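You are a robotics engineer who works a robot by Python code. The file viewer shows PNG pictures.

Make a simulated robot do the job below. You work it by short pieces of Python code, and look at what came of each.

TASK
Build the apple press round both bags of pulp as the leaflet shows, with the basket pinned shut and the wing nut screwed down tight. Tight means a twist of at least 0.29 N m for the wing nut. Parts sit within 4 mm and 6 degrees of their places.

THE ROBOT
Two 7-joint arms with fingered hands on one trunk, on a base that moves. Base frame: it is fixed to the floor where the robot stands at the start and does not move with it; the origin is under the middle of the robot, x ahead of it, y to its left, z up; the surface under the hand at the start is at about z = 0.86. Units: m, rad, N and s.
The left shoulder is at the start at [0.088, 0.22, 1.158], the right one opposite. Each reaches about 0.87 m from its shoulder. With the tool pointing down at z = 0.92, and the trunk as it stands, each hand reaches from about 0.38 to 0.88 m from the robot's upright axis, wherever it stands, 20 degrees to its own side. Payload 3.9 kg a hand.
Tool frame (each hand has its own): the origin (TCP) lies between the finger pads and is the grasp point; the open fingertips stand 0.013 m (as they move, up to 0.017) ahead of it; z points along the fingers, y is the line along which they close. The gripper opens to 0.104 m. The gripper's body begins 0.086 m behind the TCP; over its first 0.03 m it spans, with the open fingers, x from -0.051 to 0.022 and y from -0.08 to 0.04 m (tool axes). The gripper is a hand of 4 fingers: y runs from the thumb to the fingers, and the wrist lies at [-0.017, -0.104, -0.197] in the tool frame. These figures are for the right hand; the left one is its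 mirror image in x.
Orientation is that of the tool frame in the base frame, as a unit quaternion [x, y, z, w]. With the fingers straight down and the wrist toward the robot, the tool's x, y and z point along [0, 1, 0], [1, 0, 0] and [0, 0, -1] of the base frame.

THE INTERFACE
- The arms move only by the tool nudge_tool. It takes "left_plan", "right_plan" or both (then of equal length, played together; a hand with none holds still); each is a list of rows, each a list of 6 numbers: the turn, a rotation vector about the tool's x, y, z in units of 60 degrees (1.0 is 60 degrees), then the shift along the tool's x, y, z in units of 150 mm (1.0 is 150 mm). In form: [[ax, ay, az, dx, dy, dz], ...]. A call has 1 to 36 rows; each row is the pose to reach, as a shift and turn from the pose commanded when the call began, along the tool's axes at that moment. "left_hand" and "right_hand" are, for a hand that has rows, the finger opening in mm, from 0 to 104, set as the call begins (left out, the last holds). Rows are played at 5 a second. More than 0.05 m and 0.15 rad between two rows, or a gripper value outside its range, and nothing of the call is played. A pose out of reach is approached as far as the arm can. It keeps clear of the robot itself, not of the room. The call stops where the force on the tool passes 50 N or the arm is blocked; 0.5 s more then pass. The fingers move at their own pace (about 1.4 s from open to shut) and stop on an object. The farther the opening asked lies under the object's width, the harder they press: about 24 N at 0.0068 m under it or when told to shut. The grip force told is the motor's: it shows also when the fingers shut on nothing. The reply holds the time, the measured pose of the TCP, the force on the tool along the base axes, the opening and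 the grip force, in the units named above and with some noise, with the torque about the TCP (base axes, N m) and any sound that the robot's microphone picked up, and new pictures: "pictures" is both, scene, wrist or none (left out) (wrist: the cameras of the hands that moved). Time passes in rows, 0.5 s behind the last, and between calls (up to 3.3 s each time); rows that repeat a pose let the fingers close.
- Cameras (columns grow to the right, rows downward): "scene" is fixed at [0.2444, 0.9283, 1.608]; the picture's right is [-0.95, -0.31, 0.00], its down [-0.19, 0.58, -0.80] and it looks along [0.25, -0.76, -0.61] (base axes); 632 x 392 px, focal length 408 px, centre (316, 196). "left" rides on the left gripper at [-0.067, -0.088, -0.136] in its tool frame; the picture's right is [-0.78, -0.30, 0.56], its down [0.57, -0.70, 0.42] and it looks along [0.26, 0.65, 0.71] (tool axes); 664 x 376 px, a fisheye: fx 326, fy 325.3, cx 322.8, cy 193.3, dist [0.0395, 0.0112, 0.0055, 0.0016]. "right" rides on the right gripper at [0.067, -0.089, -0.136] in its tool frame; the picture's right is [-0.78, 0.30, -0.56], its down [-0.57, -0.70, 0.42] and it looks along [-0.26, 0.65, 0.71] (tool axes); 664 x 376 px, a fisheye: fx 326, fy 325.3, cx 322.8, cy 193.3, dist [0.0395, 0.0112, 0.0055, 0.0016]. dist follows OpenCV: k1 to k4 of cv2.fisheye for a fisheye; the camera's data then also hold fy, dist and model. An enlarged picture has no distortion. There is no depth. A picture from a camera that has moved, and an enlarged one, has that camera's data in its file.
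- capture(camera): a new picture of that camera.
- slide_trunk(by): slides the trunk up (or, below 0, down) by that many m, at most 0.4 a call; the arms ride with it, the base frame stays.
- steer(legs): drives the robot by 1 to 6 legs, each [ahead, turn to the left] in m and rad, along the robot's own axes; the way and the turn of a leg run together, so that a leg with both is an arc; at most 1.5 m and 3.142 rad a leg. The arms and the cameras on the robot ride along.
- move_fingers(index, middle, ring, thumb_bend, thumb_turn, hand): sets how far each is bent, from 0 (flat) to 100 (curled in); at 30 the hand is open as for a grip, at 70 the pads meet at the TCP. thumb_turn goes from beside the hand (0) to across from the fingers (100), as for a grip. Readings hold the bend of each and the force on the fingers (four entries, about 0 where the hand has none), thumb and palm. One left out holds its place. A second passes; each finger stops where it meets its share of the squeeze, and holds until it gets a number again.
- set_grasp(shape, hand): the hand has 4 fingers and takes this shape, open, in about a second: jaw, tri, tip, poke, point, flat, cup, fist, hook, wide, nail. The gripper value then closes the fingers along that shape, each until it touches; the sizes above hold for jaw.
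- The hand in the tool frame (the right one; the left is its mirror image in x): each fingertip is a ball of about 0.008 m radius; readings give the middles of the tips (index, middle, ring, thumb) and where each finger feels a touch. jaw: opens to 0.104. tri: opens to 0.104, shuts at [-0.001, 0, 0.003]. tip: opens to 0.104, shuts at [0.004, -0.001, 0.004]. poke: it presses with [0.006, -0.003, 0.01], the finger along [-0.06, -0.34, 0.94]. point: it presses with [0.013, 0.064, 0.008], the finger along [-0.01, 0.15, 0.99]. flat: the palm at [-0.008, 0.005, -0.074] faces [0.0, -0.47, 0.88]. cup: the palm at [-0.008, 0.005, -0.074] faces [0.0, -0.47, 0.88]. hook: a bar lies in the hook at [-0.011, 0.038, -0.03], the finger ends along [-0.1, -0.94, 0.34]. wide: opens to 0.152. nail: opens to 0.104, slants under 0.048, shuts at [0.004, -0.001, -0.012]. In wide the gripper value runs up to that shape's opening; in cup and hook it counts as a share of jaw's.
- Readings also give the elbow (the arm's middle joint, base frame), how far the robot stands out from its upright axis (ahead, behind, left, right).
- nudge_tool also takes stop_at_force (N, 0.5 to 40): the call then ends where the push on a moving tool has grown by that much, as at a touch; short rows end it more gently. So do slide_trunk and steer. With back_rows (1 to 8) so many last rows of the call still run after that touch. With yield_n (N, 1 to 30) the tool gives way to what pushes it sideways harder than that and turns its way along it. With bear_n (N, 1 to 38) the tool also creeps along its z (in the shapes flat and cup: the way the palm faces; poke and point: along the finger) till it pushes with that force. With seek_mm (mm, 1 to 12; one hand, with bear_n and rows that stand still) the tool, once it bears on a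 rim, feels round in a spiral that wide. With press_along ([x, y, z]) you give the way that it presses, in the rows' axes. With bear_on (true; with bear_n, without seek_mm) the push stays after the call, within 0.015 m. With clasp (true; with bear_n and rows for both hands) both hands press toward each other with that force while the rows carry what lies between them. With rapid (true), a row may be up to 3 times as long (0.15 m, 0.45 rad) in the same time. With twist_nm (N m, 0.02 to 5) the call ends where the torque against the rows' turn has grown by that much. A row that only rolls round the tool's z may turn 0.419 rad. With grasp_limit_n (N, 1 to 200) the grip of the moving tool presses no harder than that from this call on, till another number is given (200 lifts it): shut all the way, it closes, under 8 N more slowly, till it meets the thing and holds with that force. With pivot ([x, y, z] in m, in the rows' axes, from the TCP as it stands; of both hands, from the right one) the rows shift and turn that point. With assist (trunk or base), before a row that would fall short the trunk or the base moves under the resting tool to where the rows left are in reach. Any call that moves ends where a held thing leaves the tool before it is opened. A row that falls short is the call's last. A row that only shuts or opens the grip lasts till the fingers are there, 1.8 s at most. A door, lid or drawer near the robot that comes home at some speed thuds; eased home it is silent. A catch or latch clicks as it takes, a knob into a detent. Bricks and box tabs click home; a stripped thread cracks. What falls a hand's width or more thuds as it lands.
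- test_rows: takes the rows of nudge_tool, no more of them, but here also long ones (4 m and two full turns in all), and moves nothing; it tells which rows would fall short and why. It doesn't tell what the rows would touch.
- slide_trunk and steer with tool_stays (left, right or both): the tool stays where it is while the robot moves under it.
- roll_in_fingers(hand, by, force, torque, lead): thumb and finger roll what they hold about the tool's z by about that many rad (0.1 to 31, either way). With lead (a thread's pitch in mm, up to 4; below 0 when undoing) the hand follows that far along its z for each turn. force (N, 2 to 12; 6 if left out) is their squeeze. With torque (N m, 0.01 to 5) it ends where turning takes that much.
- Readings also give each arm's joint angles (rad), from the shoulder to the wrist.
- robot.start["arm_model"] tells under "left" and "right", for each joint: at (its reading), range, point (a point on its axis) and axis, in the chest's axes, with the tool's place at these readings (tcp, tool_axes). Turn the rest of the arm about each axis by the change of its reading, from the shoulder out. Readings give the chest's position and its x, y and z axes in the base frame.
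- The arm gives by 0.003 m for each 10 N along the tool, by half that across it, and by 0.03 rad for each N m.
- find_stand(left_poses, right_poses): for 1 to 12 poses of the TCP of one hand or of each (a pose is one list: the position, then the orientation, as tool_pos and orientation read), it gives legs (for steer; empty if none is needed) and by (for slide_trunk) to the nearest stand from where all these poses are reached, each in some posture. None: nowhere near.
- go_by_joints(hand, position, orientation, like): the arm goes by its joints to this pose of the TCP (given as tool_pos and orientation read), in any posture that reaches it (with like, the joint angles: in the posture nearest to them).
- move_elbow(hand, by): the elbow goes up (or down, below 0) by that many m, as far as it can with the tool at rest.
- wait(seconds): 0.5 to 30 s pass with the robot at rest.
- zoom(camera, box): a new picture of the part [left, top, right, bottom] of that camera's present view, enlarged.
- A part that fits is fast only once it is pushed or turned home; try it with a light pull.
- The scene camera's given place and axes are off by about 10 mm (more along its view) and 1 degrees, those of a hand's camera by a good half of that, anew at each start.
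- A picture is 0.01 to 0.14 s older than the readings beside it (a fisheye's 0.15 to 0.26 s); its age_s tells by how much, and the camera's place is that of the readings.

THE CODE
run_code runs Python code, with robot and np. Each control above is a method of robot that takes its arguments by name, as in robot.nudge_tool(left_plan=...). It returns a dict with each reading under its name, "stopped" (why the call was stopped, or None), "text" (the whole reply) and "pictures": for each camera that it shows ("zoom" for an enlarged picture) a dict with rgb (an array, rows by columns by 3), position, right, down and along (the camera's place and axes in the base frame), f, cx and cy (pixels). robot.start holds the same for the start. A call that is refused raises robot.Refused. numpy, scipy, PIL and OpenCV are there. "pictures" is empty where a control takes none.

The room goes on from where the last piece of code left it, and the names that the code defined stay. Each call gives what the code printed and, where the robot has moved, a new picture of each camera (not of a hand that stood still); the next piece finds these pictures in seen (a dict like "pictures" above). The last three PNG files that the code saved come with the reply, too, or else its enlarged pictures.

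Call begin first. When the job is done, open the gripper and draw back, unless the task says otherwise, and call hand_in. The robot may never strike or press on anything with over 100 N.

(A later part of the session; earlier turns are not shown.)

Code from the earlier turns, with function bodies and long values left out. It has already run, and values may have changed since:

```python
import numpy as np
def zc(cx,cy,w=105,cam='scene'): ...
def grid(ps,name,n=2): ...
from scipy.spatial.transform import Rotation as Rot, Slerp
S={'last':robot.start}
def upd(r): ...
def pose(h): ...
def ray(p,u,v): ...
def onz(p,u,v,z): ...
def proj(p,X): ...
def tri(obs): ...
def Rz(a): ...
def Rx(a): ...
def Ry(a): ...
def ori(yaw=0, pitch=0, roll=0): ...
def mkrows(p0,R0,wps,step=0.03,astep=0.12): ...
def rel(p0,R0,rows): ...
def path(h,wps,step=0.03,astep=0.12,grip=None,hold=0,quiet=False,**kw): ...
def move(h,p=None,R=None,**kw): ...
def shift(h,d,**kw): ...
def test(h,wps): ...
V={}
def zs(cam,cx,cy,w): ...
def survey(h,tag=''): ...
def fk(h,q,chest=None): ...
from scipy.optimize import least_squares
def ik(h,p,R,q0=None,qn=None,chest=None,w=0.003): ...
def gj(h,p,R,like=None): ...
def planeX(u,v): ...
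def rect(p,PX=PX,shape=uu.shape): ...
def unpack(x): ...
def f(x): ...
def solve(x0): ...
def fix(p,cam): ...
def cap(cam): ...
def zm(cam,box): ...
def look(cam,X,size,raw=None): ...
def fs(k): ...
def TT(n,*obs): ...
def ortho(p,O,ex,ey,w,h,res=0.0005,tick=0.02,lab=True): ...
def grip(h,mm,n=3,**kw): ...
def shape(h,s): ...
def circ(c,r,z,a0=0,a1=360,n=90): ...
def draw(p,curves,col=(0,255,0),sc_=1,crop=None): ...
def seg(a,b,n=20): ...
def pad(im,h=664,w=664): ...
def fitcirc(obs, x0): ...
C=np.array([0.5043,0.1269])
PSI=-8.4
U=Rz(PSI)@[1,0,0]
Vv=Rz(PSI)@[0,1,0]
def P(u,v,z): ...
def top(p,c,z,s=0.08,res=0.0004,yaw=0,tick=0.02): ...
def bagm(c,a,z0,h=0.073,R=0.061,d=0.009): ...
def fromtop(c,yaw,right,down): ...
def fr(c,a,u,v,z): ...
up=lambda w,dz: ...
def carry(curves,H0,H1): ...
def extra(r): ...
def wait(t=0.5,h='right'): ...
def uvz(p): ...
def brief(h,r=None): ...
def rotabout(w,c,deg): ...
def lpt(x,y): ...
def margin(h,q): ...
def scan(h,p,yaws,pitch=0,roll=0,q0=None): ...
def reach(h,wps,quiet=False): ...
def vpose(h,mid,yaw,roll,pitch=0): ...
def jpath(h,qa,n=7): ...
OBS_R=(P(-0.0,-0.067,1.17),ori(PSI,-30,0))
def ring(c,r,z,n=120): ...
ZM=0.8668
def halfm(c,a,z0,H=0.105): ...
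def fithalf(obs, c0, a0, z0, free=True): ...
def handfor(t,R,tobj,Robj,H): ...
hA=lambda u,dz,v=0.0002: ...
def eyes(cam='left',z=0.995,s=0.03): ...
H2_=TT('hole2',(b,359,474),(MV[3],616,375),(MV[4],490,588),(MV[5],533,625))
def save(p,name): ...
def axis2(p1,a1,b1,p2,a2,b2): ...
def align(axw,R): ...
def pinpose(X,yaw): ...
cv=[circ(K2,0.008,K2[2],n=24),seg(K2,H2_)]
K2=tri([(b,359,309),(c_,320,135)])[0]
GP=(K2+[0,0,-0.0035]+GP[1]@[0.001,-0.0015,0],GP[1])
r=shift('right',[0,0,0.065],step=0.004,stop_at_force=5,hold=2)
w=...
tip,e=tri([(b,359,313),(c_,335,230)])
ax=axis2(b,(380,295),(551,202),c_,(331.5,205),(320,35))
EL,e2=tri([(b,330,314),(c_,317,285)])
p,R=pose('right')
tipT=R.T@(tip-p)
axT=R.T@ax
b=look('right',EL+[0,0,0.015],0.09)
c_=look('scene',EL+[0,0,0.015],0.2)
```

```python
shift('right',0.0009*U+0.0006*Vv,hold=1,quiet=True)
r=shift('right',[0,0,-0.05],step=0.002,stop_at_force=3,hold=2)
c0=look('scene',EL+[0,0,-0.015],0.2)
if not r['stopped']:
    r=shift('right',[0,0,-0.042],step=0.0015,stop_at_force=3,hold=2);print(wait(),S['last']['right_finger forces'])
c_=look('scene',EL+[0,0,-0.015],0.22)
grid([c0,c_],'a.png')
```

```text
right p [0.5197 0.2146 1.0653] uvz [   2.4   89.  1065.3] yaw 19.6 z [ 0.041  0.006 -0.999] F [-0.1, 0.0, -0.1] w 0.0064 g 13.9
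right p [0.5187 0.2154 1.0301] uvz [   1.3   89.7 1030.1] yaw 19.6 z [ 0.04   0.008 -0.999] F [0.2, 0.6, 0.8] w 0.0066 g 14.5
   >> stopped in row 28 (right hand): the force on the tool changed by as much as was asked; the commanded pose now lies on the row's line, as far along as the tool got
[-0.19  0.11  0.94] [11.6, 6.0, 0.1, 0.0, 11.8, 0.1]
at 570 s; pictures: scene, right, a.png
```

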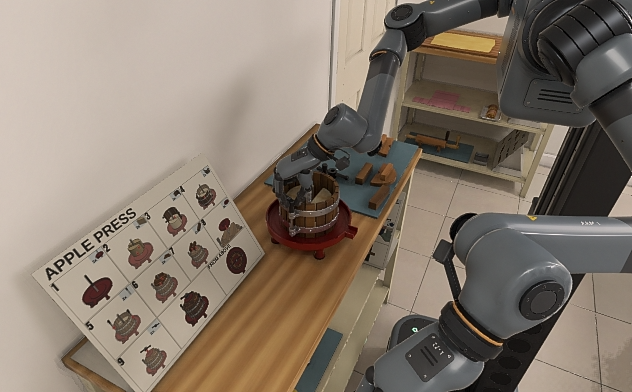

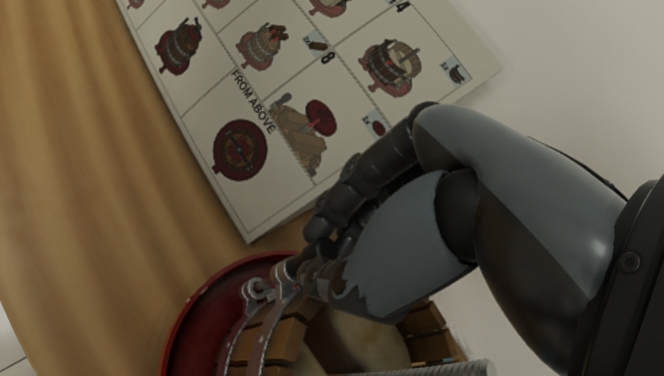

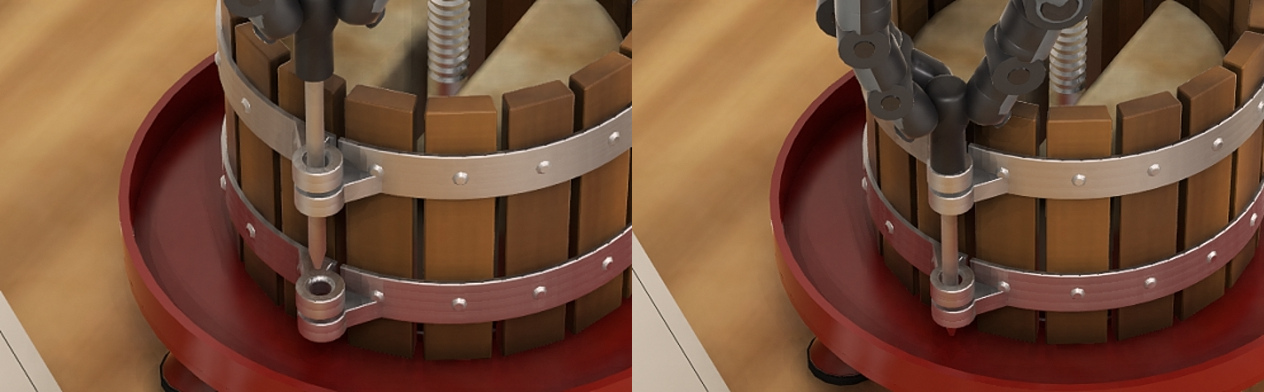

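```python
grip('right',32,5)
shift('right',[0,0,0.04],step=0.008,stop_at_force=3,quiet=True)
w=[(P(0,0.08,1.16),ori(15,0)),OBS_R]
if reach('right',w): path('right',w,hold=2)
b=look('right',P(0.0,0,0.98),0.24);V['top1']=b;print(uvz(b['position']))
i1=top(b,C,1.0,s=0.11,res=0.00033,yaw=PSI,tick=0.01)
w=[([0.45,-0.15,1.13],ori(0,-15)),([0.42,-0.27,1.06],ori(0,-28))]
if reach('right',w): path('right',w,hold=2)
V['p1']=look('right',[0.365,-0.15,0.89],0.26)
w=[([0.43,-0.45,1.06],ori(0,-28))]
if reach('right',w): path('right',w,hold=2)
V['p2']=look('right',[0.39,-0.385,0.89],0.17)
V['s_p']=look('scene',[0.375,-0.16,0.885],0.26);V['s_p2']=look('scene',[0.39,-0.385,0.885],0.2)
grid([pad(i1),V['p1'],V['p2'],np.vstack([pad(V['s_p']['rgb'][30:],332),pad(V['s_p2']['rgb'][30:],332)])],'a.png')
```

```text
w 0.0337 g 0.0 ff [0.0, 0.1, 0.0, 0.0, 0.1, 0.0] tips [[0.009, 0.024, 0.004], [-0.011, 0.024, 0.002], [-0.03, -0.007, -0.055], [-0.0, -0.025, 0.003]] F [0.03, -0.07, 0.37] None
every row is in reach
right p [0.4939 0.0618 1.1694] uvz [  -0.8  -65.9 1169.4] yaw -8.0 z [-0.496  0.068 -0.865] F [-1.1, 0.3, -0.2] w 0.0335 g 0.0
[-0.0109 -0.0016  1.3305]
every row is in reach
right p [ 0.4194 -0.2722  1.0624] uvz [ -25.7 -407.2 1062.4] yaw -0.2 z [-0.468  0.002 -0.884] F [-0.4, 0.3, 0.2] w 0.0335 g 0.1
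every row is in reach
right p [ 0.4298 -0.4494  1.0583] uvz [  10.5 -581.  1058.3] yaw -0.2 z [-0.468 -0.    -0.884] F [-0.6, 0.2, 0.6] w 0.0335 g 0.1
at 582 s; pictures: scene, right, a.png
```

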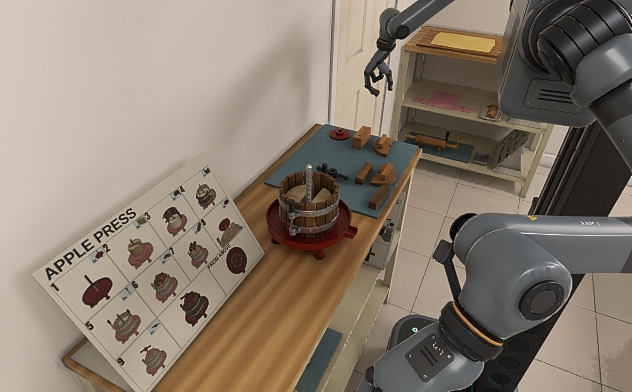

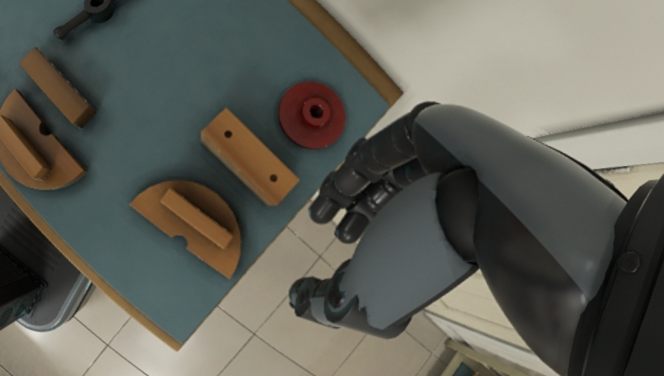

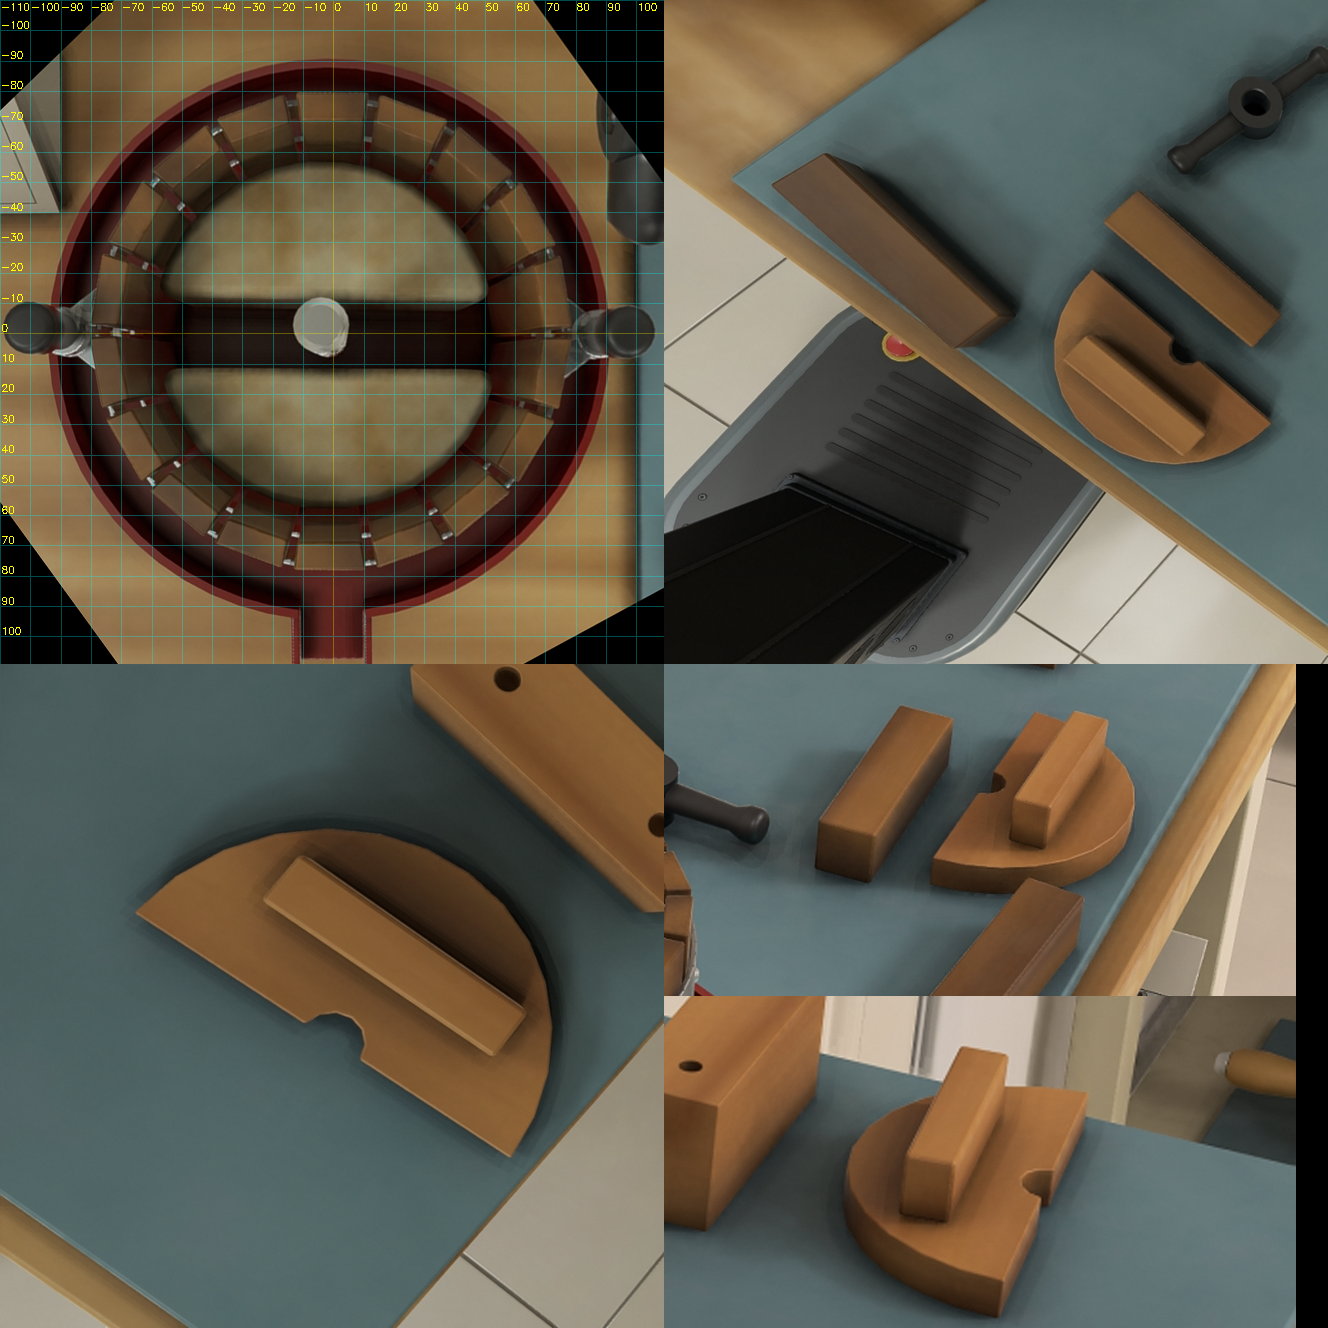

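```python
p1,p2,s1,s2=V['p1'],V['p2'],V['s_p'],V['s_p2']
a1=TT('P1a',(p1,429,270),(s1,270,222));a2=TT('P1b',(p1,606,423),(s1,373,78))
k1=[TT('cl',(p1,*x),(s1,*y)) for x,y in [((422,336),(349,162)),((401,359),(386,169)),((520,456),(444,85)),((540,433),(411,77))]]
b2=[TT('b2',(p1,*x),(s1,*y)) for x,y in [((474,192),(155,188)),((440,221),(210,202)),((589,347),(289,84)),((615,314),(237,72))]]
b1=[TT('b1',(p1,*x),(s1,*y)) for x,y in [((339,316),(364,244)),((293,348),(419,262))]]
b1=[onz(p1,161,153,b1[0][2]),onz(p1,108,186,b1[0][2]),b1[1],b1[0]];print(b1)
c1=TT('P2a',(p2,137,248),(s2,339,313));c2=TT('P2b',(p2,511,492),(s2,423,126))
k2=[TT('cl2',(p2,*x),(s2,*y)) for x,y in [((302,191),(242,192)),((264,237),(292,197)),((494,391),(343,87)),((526,347),(298,80))]]
def rectinfo(q):
    q=np.array(q);c=q.mean(0);L=(q[0]+q[1]-q[2]-q[3])/2;Wd=(q[0]+q[3]-q[1]-q[2])/2
    print('c',c,'L %.4f W %.4f dir %.1f'%(np.linalg.norm(L[:2]),np.linalg.norm(Wd[:2]),np.degrees(np.arctan2(L[1],L[0]))));return c,np.degrees(np.arctan2(L[1],L[0]))
CL1=rectinfo(k1);CL2=rectinfo(k2);BK1=rectinfo(b1);BK2=rectinfo(b2)
for x,y,cl in ((a1,a2,CL1),(c1,c2,CL2)):
    d=x-y;m=(x+y)/2;print(m,np.linalg.norm(d),np.degrees(np.arctan2(d[1],d[0])),cl[0]-m)
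```

```text
P1a [ 0.3889 -0.137   0.8836] [0.4 0.4]
P1b [ 0.3693 -0.2614  0.883 ] [0.6 0.6]
cl [ 0.3622 -0.1582  0.9056] [0.2 0.2]
cl [ 0.3476 -0.1575  0.9058] [0.5 0.5]
cl [ 0.3358 -0.2309  0.9047] [0.4 0.4]
cl [ 0.3502 -0.2323  0.9048] [0.5 0.5]
b2 [ 0.4359 -0.1314  0.8933] [0.2 0.2]
b2 [ 0.4129 -0.1282  0.8938] [0.5 0.5]
b2 [ 0.4005 -0.2273  0.8937] [0.3 0.3]
b2 [ 0.4236 -0.2282  0.8944] [0.4 0.4]
b1 [ 0.3482 -0.1212  0.8927] [0.3 0.3]
b1 [ 0.3253 -0.1154  0.8932] [0.5 0.5]
[array([ 0.3702, -0.0227,  0.8927]), array([ 0.3468, -0.018 ,  0.8927]), array([ 0.3253, -0.1154,  0.8932]), array([ 0.3482, -0.1212,  0.8927])]
P2a [ 0.3708 -0.3226  0.883 ] [0.1 0.1]
P2b [ 0.3658 -0.4485  0.8827] [0. 0.]
cl2 [ 0.408  -0.3493  0.9033] [0. 0.]
cl2 [ 0.3926 -0.3492  0.9046] [0.1 0.1]
cl2 [ 0.3902 -0.4237  0.905 ] [0. 0.]
cl2 [ 0.405  -0.424   0.9047] [0.3 0.3]
c [ 0.3489 -0.1947  0.9052] L 0.0747 W 0.0146 dir 80.8
c [ 0.399  -0.3866  0.9044] L 0.0746 W 0.0151 dir 87.9
c [ 0.3476 -0.0693  0.8928] L 0.1004 W 0.0237 dir 77.5
c [ 0.4182 -0.1788  0.8938] L 0.0987 W 0.0231 dir 82.8
[ 0.3791 -0.1992  0.8833] 0.12591791025225113 81.05851319011755 [-0.0301  0.0045  0.0219]
[ 0.3683 -0.3855  0.8829] 0.12606213394504684 87.75465078085297 [ 0.0307 -0.001   0.0215]
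at 582 s; pictures: none, as the robot has not moved
```

```python
def box(c,a,L,W,z0,z1):
    q=[fr(c,a,sx*L/2,sy*W/2,0) for sx,sy in ((1,1),(1,-1),(-1,-1),(-1,1))]
    return [seg(q[i]+[0,0,z1],q[(i+1)%4]+[0,0,z1],16) for i in range(4)]+[seg(q[i]+[0,0,z0],q[i]+[0,0,z1],6) for i in range(4)]
def platem(c,a,z0):
    return [circ(c,0.063,z0+0.016,a-90,a+90,50),seg(fr(c,a,0,.063,z0+.016),fr(c,a,0,-.063,z0+.016),40)]+box(fr(c,a,0.0305,0,0),a,0.015,0.075,z0+0.016,z0+0.038)
PLT1=(np.array([0.3791,-0.1992]),171.0);PLT2=(np.array([0.3683,-0.3855]),-2.2)
def tippose(mid,head,roll=0,pitch=0,ti=(0.0087,0.0145,0.004),tt=(0,-0.0145,0.003)):
    ti=np.array(ti);tt=np.array(tt);R=ori(head,pitch,roll);d=R@(ti-tt)
    R=Rz(head-np.degrees(np.arctan2(d[1],d[0])))@R;d=R@(ti-tt);d/=np.linalg.norm(d)
    R=Rot.from_rotvec(np.cross(d,Rz(head)@[1,0,0])).as_matrix()@R
    return (np.array(mid)-R@((ti+tt)/2),R)
GT=tippose(fr(*PLT1,0.0305,0.021,0.896),PLT1[1]-180,5)
PT=tippose(P(-0.0315,-0.021,0.896+0.9827-ZM),PSI,5)
shape('right','tip')
w=[([0.42,-0.3,1.05],ori(-10,0)),up(GT,0.08),up(GT,0.025)]
if reach('right',w+[GT,up(GT,0.2),up(PT,0.1),PT]):
    path('right',w,grip=34,step=0.025,hold=1)
    move('right',*GT,step=0.005,stop_at_force=3,hold=1)
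    mP=platem(*PLT1,ZM);b0=look('right',fr(*PLT1,0.025,0,0.895),0.15)
    grip('right',0,6,grasp_limit_n=24);print(S['last']['right_touch'])
    HG=pose('right')
    shift('right',[0,0,0.02],step=0.004,hold=6);print(S['last']['right_mean force'])
    m=carry(mP,HG,pose('right'))
    b=look('right',fr(*PLT1,0.025,0,0.915),0.15);c_=look('scene',fr(*PLT1,0.025,0,0.915),0.2)
    grid([draw(b0,mP),draw(b,m),pad(draw(c_,m))],'a.png',3)
```

```text
right hand would fall short: row 5, 6, 7, 8 (row 5: the arm would meet the robot's body; short by 0.012 m and 0.0 rad; another posture of the arm reaches the last pose; with assist the robot looks for a place from which the rows are in reach)
at 583 s; pictures: scene, right
```

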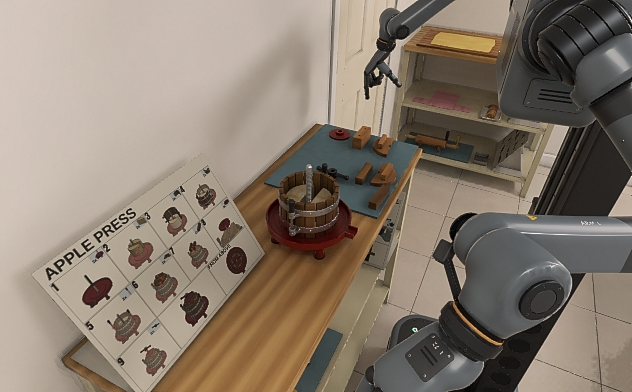

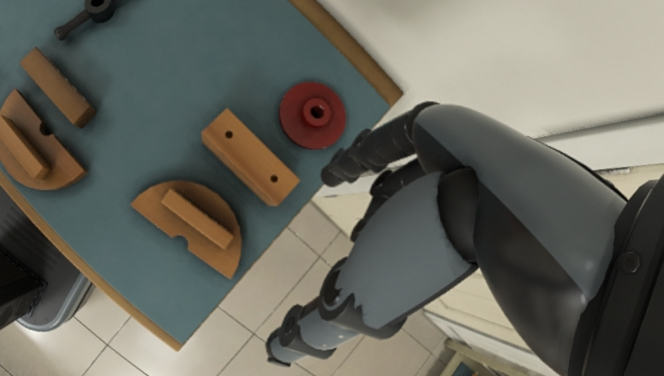

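```python
w2=[up(GT,0.05),([0.50,-0.17,1.02],GT[1]),([0.50,-0.08,1.11],GT[1]),(PT[0]+[-0.01,-0.06,0.11],PT[1]),up(PT,0.11)]
if reach('right',w+[GT]+w2+[PT]):
    path('right',w,grip=34,step=0.025,hold=1)
    move('right',*GT,step=0.005,stop_at_force=3,hold=1)
    mP=platem(*PLT1,ZM);b0=look('right',fr(*PLT1,0.025,0,0.895),0.15)
    grip('right',0,6,grasp_limit_n=24);print(S['last']['right_touch'])
    HG=pose('right')
    shift('right',[0,0,0.02],step=0.004,hold=6);print(S['last']['right_mean force'])
    m=carry(mP,HG,pose('right'))
    b=look('right',fr(*PLT1,0.025,0,0.915),0.15);c_=look('scene',fr(*PLT1,0.025,0,0.915),0.2)
    grid([draw(b0,mP),draw(b,m),pad(draw(c_,m))],'a.png',3)
print(S['last']['right_joint angles'])
```

```text
every row is in reach
right p [ 0.3417 -0.2214  0.9241] uvz [-110.  -368.3  924.1] yaw -25.5 z [ 0.044  0.077 -0.996] F [-0.4, -0.6, -0.3] w 0.0331 g 0.1
right p [ 0.3448 -0.2176  0.8987] uvz [-107.5 -364.1  898.7] yaw -25.9 z [ 0.044  0.077 -0.996] F [0.9, 0.6, -0.9] w 0.0331 g 0.0
  w 0.0075 g 24.0 ff [24.0, 0.0, 0.1, 0.0, 24.1, 0.0] tips [[0.008, 0.009, 0.004], [-0.01, -0.002, -0.056], [-0.031, -0.006, -0.063], [-0.004, -0.015, 0.002]] F [-0.01, -0.09, 0.04] None
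[[0.0044, 0.0048, 0.0044], None, None, [-0.0012, -0.0097, 0.0025]]
right p [ 0.3436 -0.2179  0.9188] uvz [-108.6 -364.6  918.8] yaw -25.9 z [ 0.044  0.077 -0.996] F [0.9, -0.3, 0.4] w 0.007 g 24.2
[-0.13, -0.07, -0.96]
[0.3, 1.166, -1.564, 2.082, -0.33, -1.192, 2.269]
at 593 s; pictures: scene, right, a.png
```

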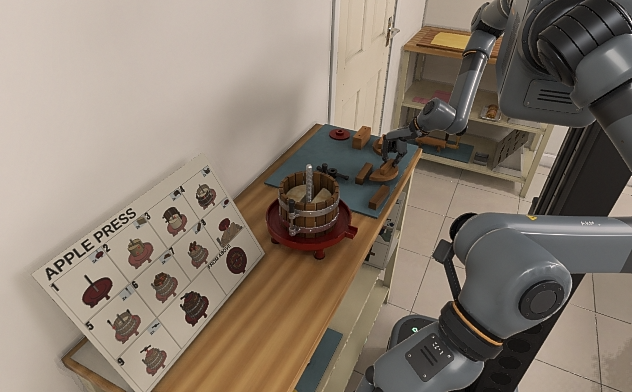

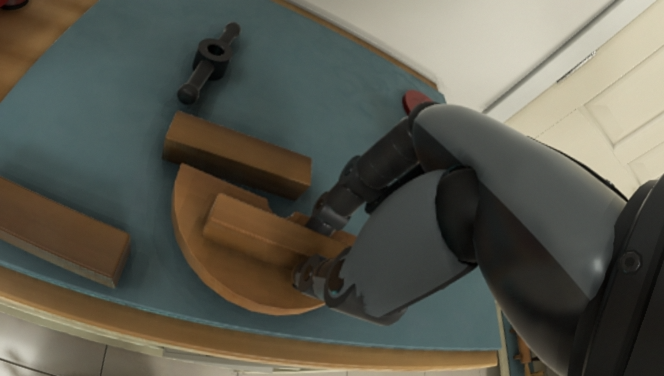

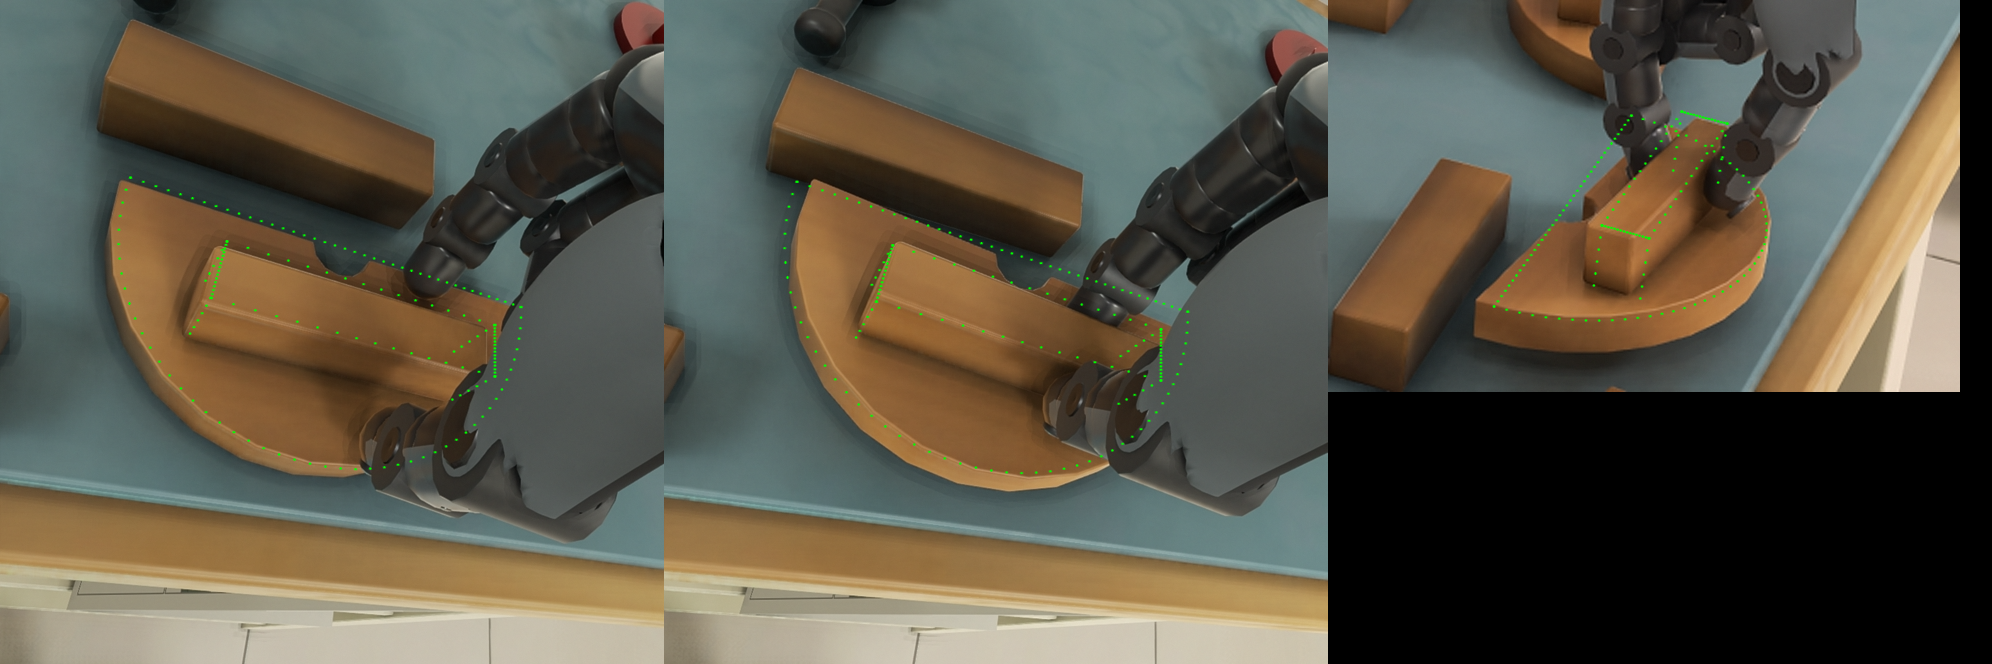

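```python
grip('right',0,5,grasp_limit_n=13)
wait(2);print(S['last']['right_fingertips'],S['last']['right_finger forces'])
PT=rotabout(PT,PT[0],6)
w2=[up(GT,0.05),([0.50,-0.17,1.02],GT[1]),([0.49,-0.08,1.10],PT[1]),(PT[0]+[-0.03,-0.06,0.085],PT[1]),(PT[0]-0.02*U+[0,0,0.07],PT[1])]
if abs(S['last']['right_fingertips'][3][0])<0.006 and reach('right',w2+[PT]):
    path('right',w2,step=0.02,hold=2)
    b=look('right',P(-0.04,0,1.06),0.16);c_=look('scene',P(-0.04,0,1.06),0.22)
    grid([b['rgb'],pad(c_['rgb'])],'a.png');print(S['last']['right_fingertips'])
```

```text
w 0.0083 g 13.2 ff [14.2, 0.0, 0.1, 0.0, 14.2, 0.0] tips [[0.008, 0.01, 0.005], [-0.011, -0.002, -0.057], [-0.03, -0.004, -0.065], [0.002, -0.016, 0.003]] F [0.08, -0.12, -0.83] None
[[0.0083, 0.0092, 0.0033], [-0.0113, -0.0025, -0.0571], [-0.0303, -0.0043, -0.0654], [0.0009, -0.0167, 0.0028]] [12.6, 0.1, 0.1, 0.1, 12.6, 0.0]
every row is in reach
right p [0.4479 0.1082 1.0868] uvz [ -53.1  -26.7 1086.8] yaw -19.0 z [ 0.034  0.086 -0.996] F [-0.5, -1.2, -1.2] w 0.0087 g 13.3
[[0.0071, 0.0106, 0.0047], [-0.0113, -0.0025, -0.0571], [-0.0303, -0.0043, -0.0654], [0.0004, -0.0162, 0.0017]]
at 603 s; pictures: scene, right, a.png
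```

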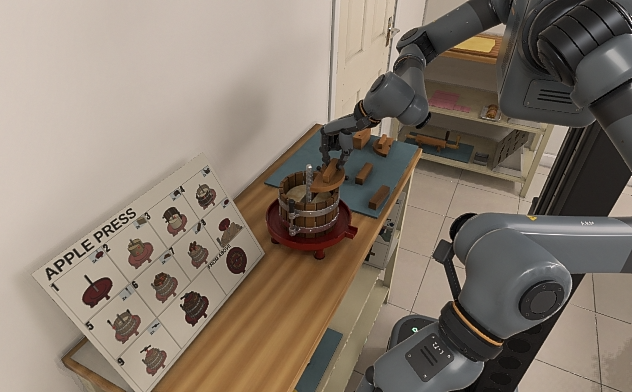

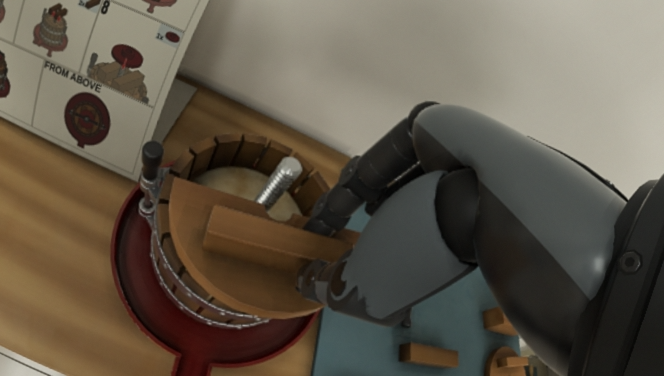

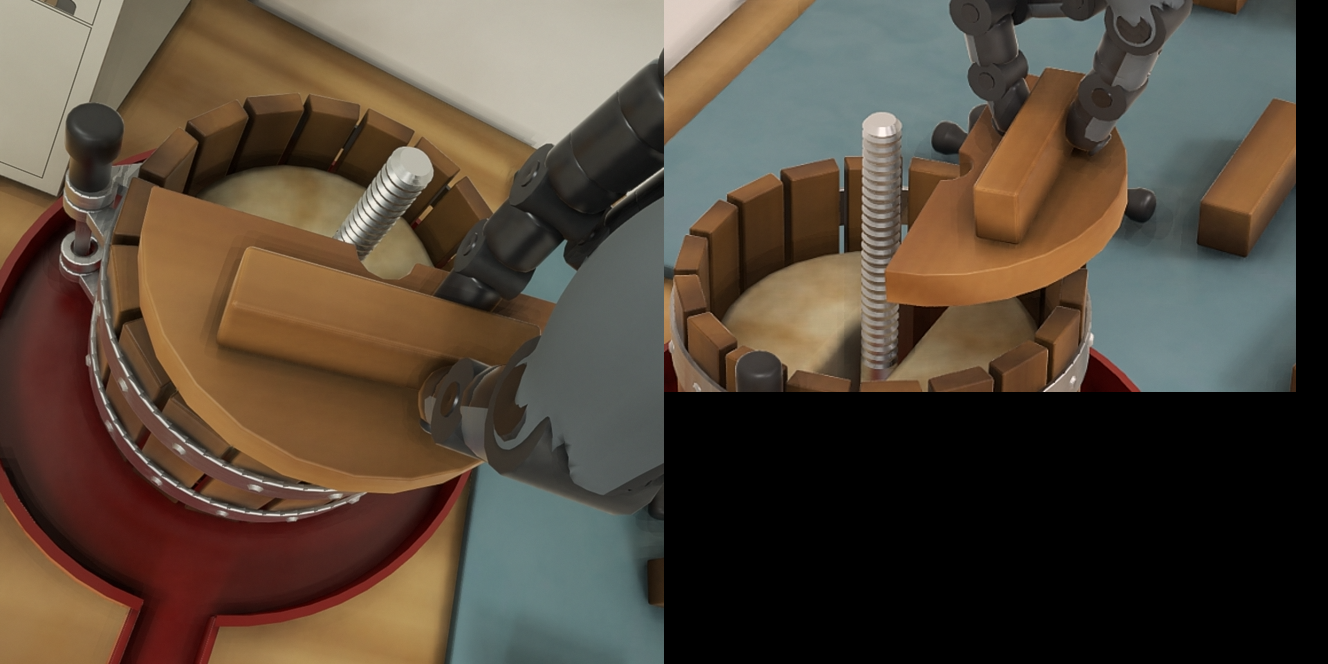

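```python
def fitrigid(obs,t0,a0):
    def TR(x): return np.array(t0)+x[:3],Rot.from_rotvec(x[3:6]).as_matrix()@Rz(a0)
    def f(x):
        t,R=TR(x);o=[]
        for p,m,u,v in obs:
            O,d=ray(p,u,v);X=t+R@np.array(m)-O;o+=list((X-d*(X@d))*1000)
        return np.array(o)
    s=least_squares(f,np.zeros(6),x_scale=0.001);print('res',np.linalg.norm(s.fun.reshape(-1,3),axis=1).round(1),'origin uvz',uvz(TR(s.x)[0])*1000,'rot(u,v,z)deg',np.degrees(Rz(-PSI)@s.x[3:6]));return TR(s.x)
def both(b,c_,L):
    o=[]
    for m,x,y in L:
        if x: o.append((b,m,*x))
        if y: o.append((c_,m,*y))
    return o
ob=both(b,c_,[((0,-.063,.016),(153,187),(223,273)),((0,-.063,0),None,(223,301)),((0,-.009,.016),(357,245),(278,181)),((0,.009,.016),(415,264),(295,151)),((.023,-.0375,.038),(246,247),(311,186)),((.038,-.0375,.038),(230,296),(355,192)),((.038,-.0375,.016),(217,345),(355,243)),((.023,.0375,.038),(540,325),(380,69))])
tO,RO=fitrigid(ob,P(-0.02,0,1.05),PSI+180);HF=pose('right')
hP=lambda u,v,z,a=PSI+180: handfor(P(u,v,z),Rz(a),tO,RO,HF)
move('right',*hP(-0.012,0.0005,1.045),step=0.004,astep=0.03,hold=1)
move('right',*hP(-0.002,0.0005,1.019),step=0.003,astep=0.03,hold=2,stop_at_force=2.5)
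m=platem(P(-0.001,0.0005,0),PSI+180,1.019)
b=look('right',P(-0.03,0.01,1.03),0.16);c_=look('scene',P(-0.02,0,1.03),0.22)
grid([draw(b,m),pad(draw(c_,m))],'a.png')
```

```text
res [0.7 1.7 1.8 1.  0.9 0.4 0.4 0.5 1.1 2.1 1.3 1.  0.7 0.8 1.2] origin uvz [ -28.5553   -0.3386 1053.1106] rot(u,v,z)deg [-2.7192  2.8628  6.0919]
right p [0.4624 0.1095 1.0767] uvz [ -38.9  -23.3 1076.7] yaw -25.0 z [ 0.104  0.115 -0.988] F [0.0, -0.2, -1.5] w 0.0087 g 13.3
right p [0.4686 0.1071 1.0485] uvz [ -32.4  -24.8 1048.5] yaw -24.6 z [ 0.102  0.118 -0.988] F [-0.4, -0.7, -0.9] w 0.0088 g 13.2
at 607 s; pictures: scene, right, a.png
```

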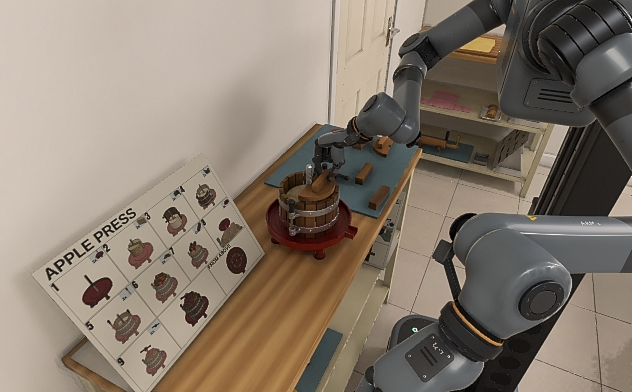

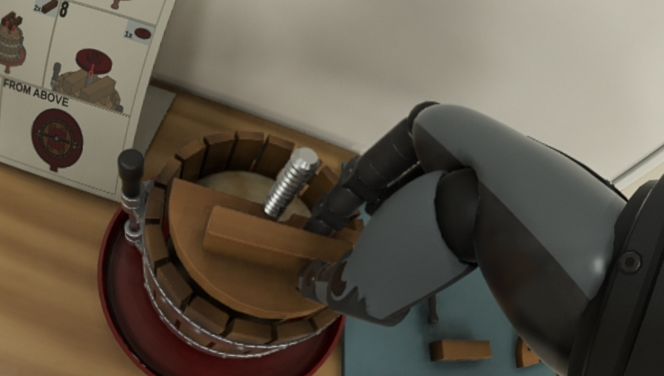

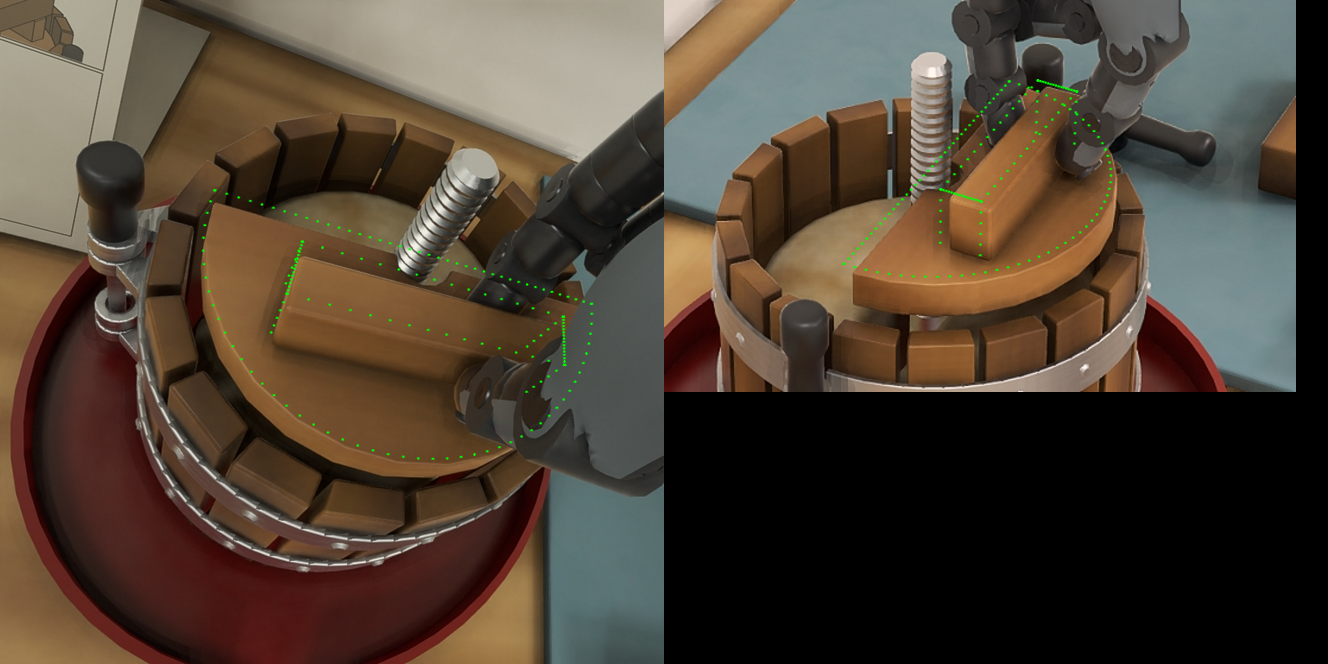

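```python
ob=both(b,c_,[((0,-.063,.016),(211,204),(189,274)),((0,-.063,0),None,(189,302)),((.023,-.0375,.038),(301,258),(286,196)),((.038,-.0375,.038),(286,306),(325,209)),((.038,-.0375,.016),(275,347),(325,261)),((.023,.0375,.038),(562,334),(380,88))])
tO,RO=fitrigid(ob,P(-0.0,0,1.02),PSI+180);HF=pose('right')
move('right',*hP(-0.001,0.0003,1.018),step=0.001,astep=0.01,hold=1,stop_at_force=2.5)
shift('right',[0,0,-0.040],step=0.0015,stop_at_force=2.5);print(wait())
m=platem(P(-0.001,0.0005,0),PSI+180,0.9827)
b=look('right',P(-0.03,0.01,1.0),0.16);c_=look('scene',P(-0.02,0,1.01),0.22)
grid([draw(b,m),pad(draw(c_,m))],'a.png')
```

```text
res [0.9 1.4 2.  0.3 0.1 1.  0.5 1.1 0.3 1.1 0.7] origin uvz [  -3.6767   -0.2998 1016.3931] rot(u,v,z)deg [ 0.405  -0.1491  0.0533]
right p [0.4716 0.108  1.0516] uvz [ -29.6  -23.5 1051.6] yaw -24.6 z [ 0.102  0.118 -0.988] F [-0.4, -0.2, -1.4] w 0.0083 g 12.7
right p [0.4718 0.1057 1.0152] uvz [ -29.1  -25.7 1015.2] yaw -24.7 z [ 0.095  0.111 -0.989] F [0.4, 0.5, -0.3] w 0.0084 g 12.9
   >> stopped in row 27 (right hand): the force on the tool changed by as much as was asked; the commanded pose now lies on the row's line, as far along as the tool got
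[ 0.5   0.5  -0.12]
at 615 s; pictures: scene, right, a.png
```

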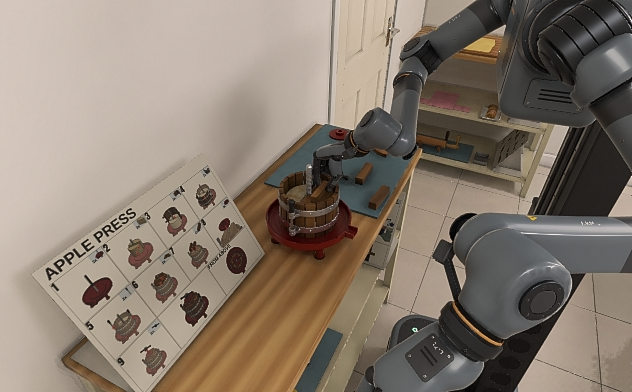

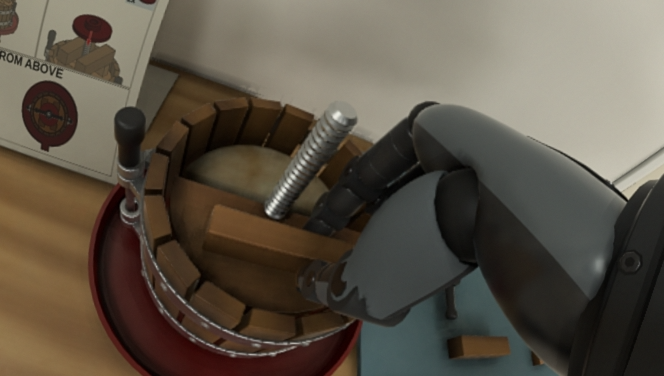

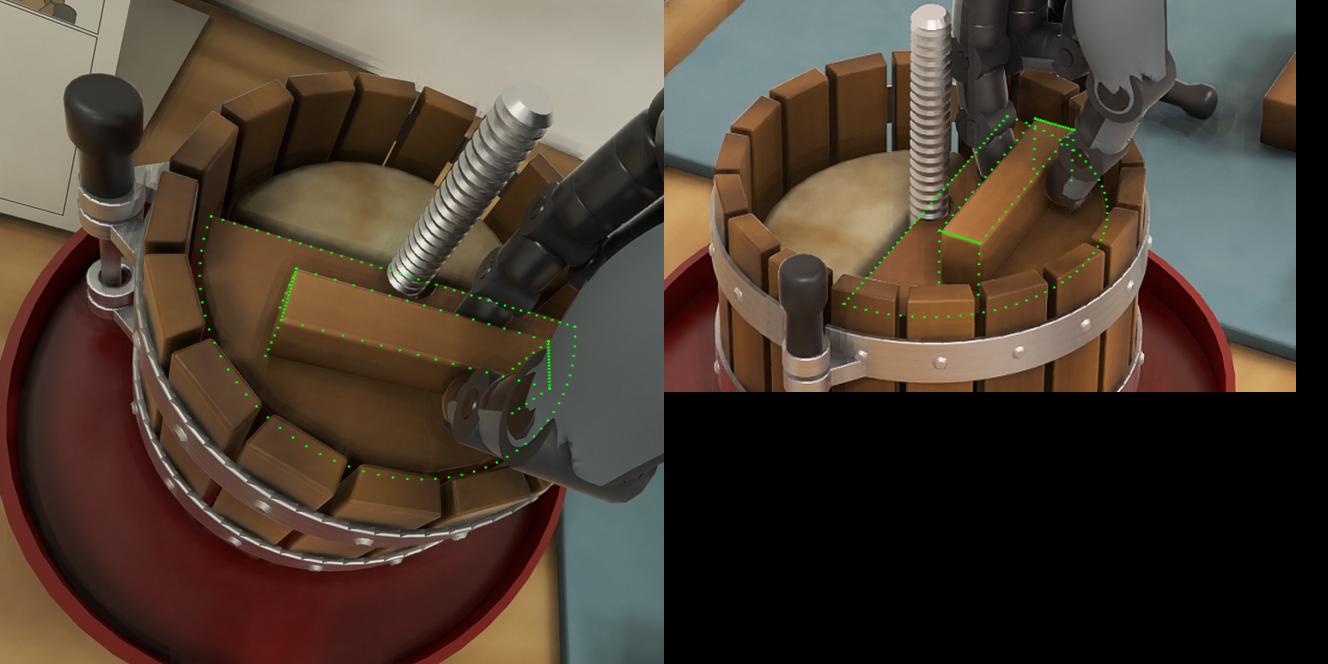

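```python
grip('right',26,5)
shift('right',[0,-0.004,0.035],step=0.006,stop_at_force=3,quiet=True)
GT=(fr(*PLT2,0.0305,-0.021,0.9005),ori(PLT2[1],0,15))
w=[(P(-0.03,-0.07,1.11),ori(-15,0,8)),([0.50,-0.25,1.07],ori(-5,0,10)),up(GT,0.09)]
if reach('right',w+[GT]):
    path('right',w,step=0.025)
    shape('right','tri')
    move('right',*up(GT,0.025),grip=34,step=0.012,hold=2)
mP=platem(*PLT2,ZM);b=look('right',fr(*PLT2,0.025,0,0.895),0.15);c_=look('scene',fr(*PLT2,0.025,0,0.915),0.22)
grid([draw(b,mP),pad(draw(c_,mP))],'a.png');print(S['last']['right_joint angles'])
```

```text
w 0.0291 g 0.0 ff [0.1, 0.1, 0.1, 0.0, 0.0, 0.0] tips [[0.009, 0.02, 0.004], [-0.011, -0.004, -0.046], [-0.03, -0.007, -0.054], [-0.0, -0.022, 0.003]] F [0.03, -0.05, 0.0] None
every row is in reach
right p [ 0.3996 -0.4074  0.9879] uvz [ -25.5 -543.9  987.9] yaw -2.5 z [ 0.011  0.258 -0.966] F [0.7, 1.2, 1.2] w 0.0291 g 0.1
right p [ 0.3978 -0.4082  0.9262] uvz [ -27.2 -544.9  926.2] yaw -1.8 z [ 0.01   0.255 -0.967] F [0.5, 0.6, 0.0] w 0.0341 g 0.1
[-0.3, 1.283, -0.627, 1.576, -0.539, 0.082, 2.004]
at 627 s; pictures: scene, right, a.png
```

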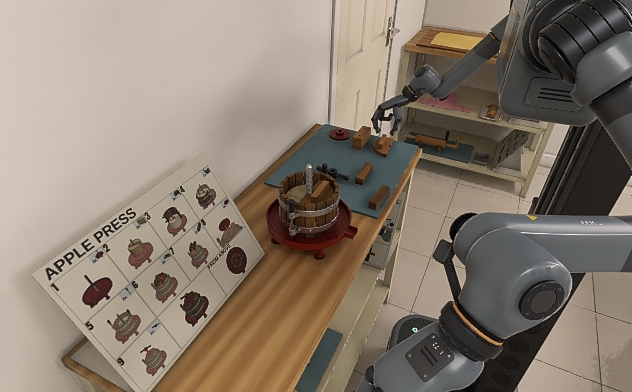

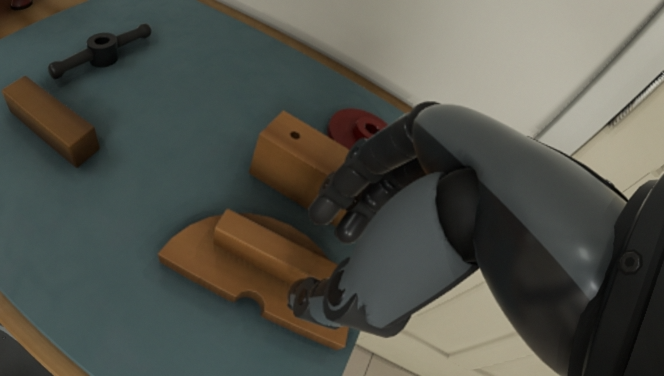

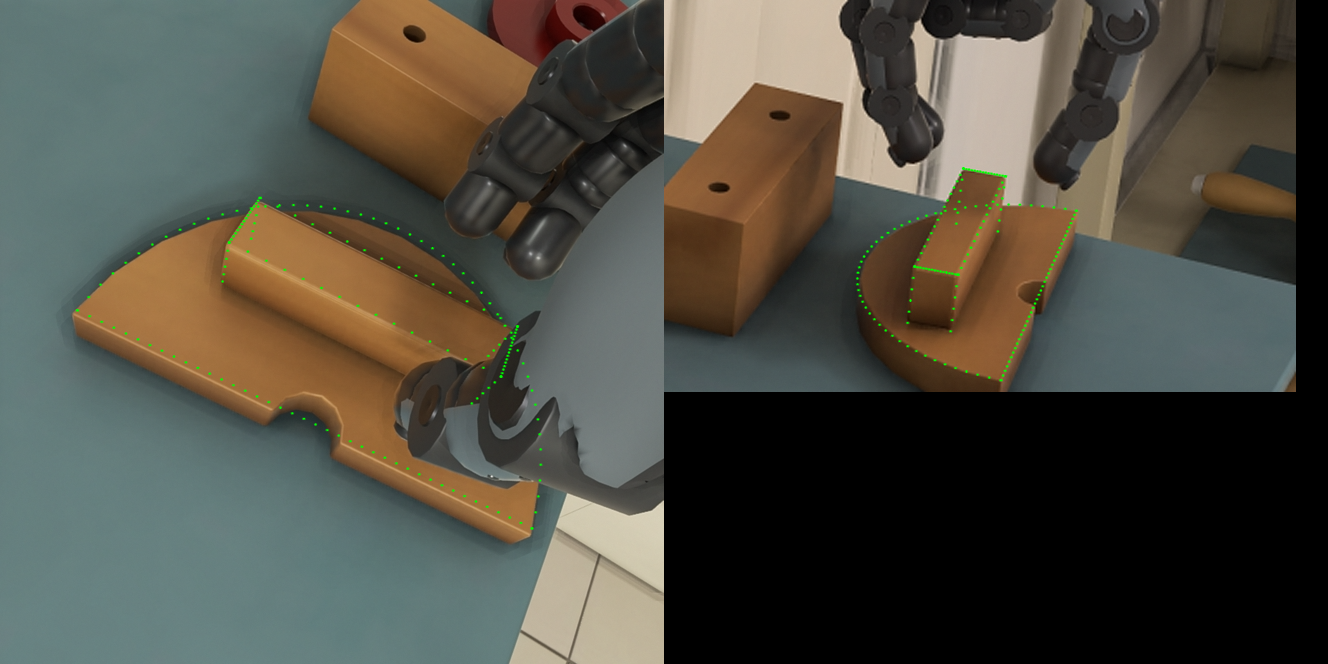

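```python
move('right',*GT,step=0.005,stop_at_force=3,hold=1)
grip('right',0,6,grasp_limit_n=15);print(S['last']['right_touch'])
HG=pose('right')
shift('right',[0,0,0.03],step=0.005,hold=3);print(S['last']['right_mean force'])
PT=(P(0.0315,-0.021,0.9005+0.9827-ZM),ori(PSI,0,15))
w2=[up(GT,0.09),([0.53,-0.2,1.07],GT[1]),(PT[0]+0.025*U+[0,-0.12,0.075],PT[1]),(PT[0]+0.022*U+[0,0,0.075],PT[1]),(PT[0]+0.015*U+[0,0,0.05],PT[1])]
if S['last']['right_mean force'][2]<-0.5 and reach('right',w2+[PT]):
    path('right',w2,step=0.02,hold=2)
m=carry(mP,HG,pose('right'))
b=look('right',P(0.035,0,1.05),0.17);c_=look('scene',P(0.03,0,1.04),0.22)
grid([draw(b,m),pad(draw(c_,m))],'a.png');print(S['last']['right_joint angles'])
```

```text
right p [ 0.396  -0.4066  0.9003] uvz [ -29.2 -543.6  900.3] yaw -2.4 z [ 0.008  0.263 -0.965] F [-0.1, -0.4, -0.1] w 0.0346 g 0.0
  w 0.0115 g 14.7 ff [7.1, 6.0, 0.1, 0.0, 13.2, 0.1] tips [[0.009, 0.012, 0.004], [-0.011, 0.012, 0.003], [-0.03, -0.006, -0.064], [-0.0, -0.015, 0.003]] F [-0.14, -0.09, 0.08] None
[[0.0079, 0.0068, 0.0036], [-0.0113, 0.006, 0.0026], None, [0.0, -0.009, 0.0015]]
right p [ 0.3964 -0.4092  0.9292] uvz [ -28.4 -546.1  929.2] yaw -2.4 z [ 0.008  0.263 -0.965] F [-0.1, -0.2, -1.5] w 0.0115 g 15.5
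[0.08, -0.21, -0.45]
[-0.318, 1.286, -0.59, 1.573, -0.653, 0.106, 2.126]
at 634 s; pictures: scene, right, a.png
```

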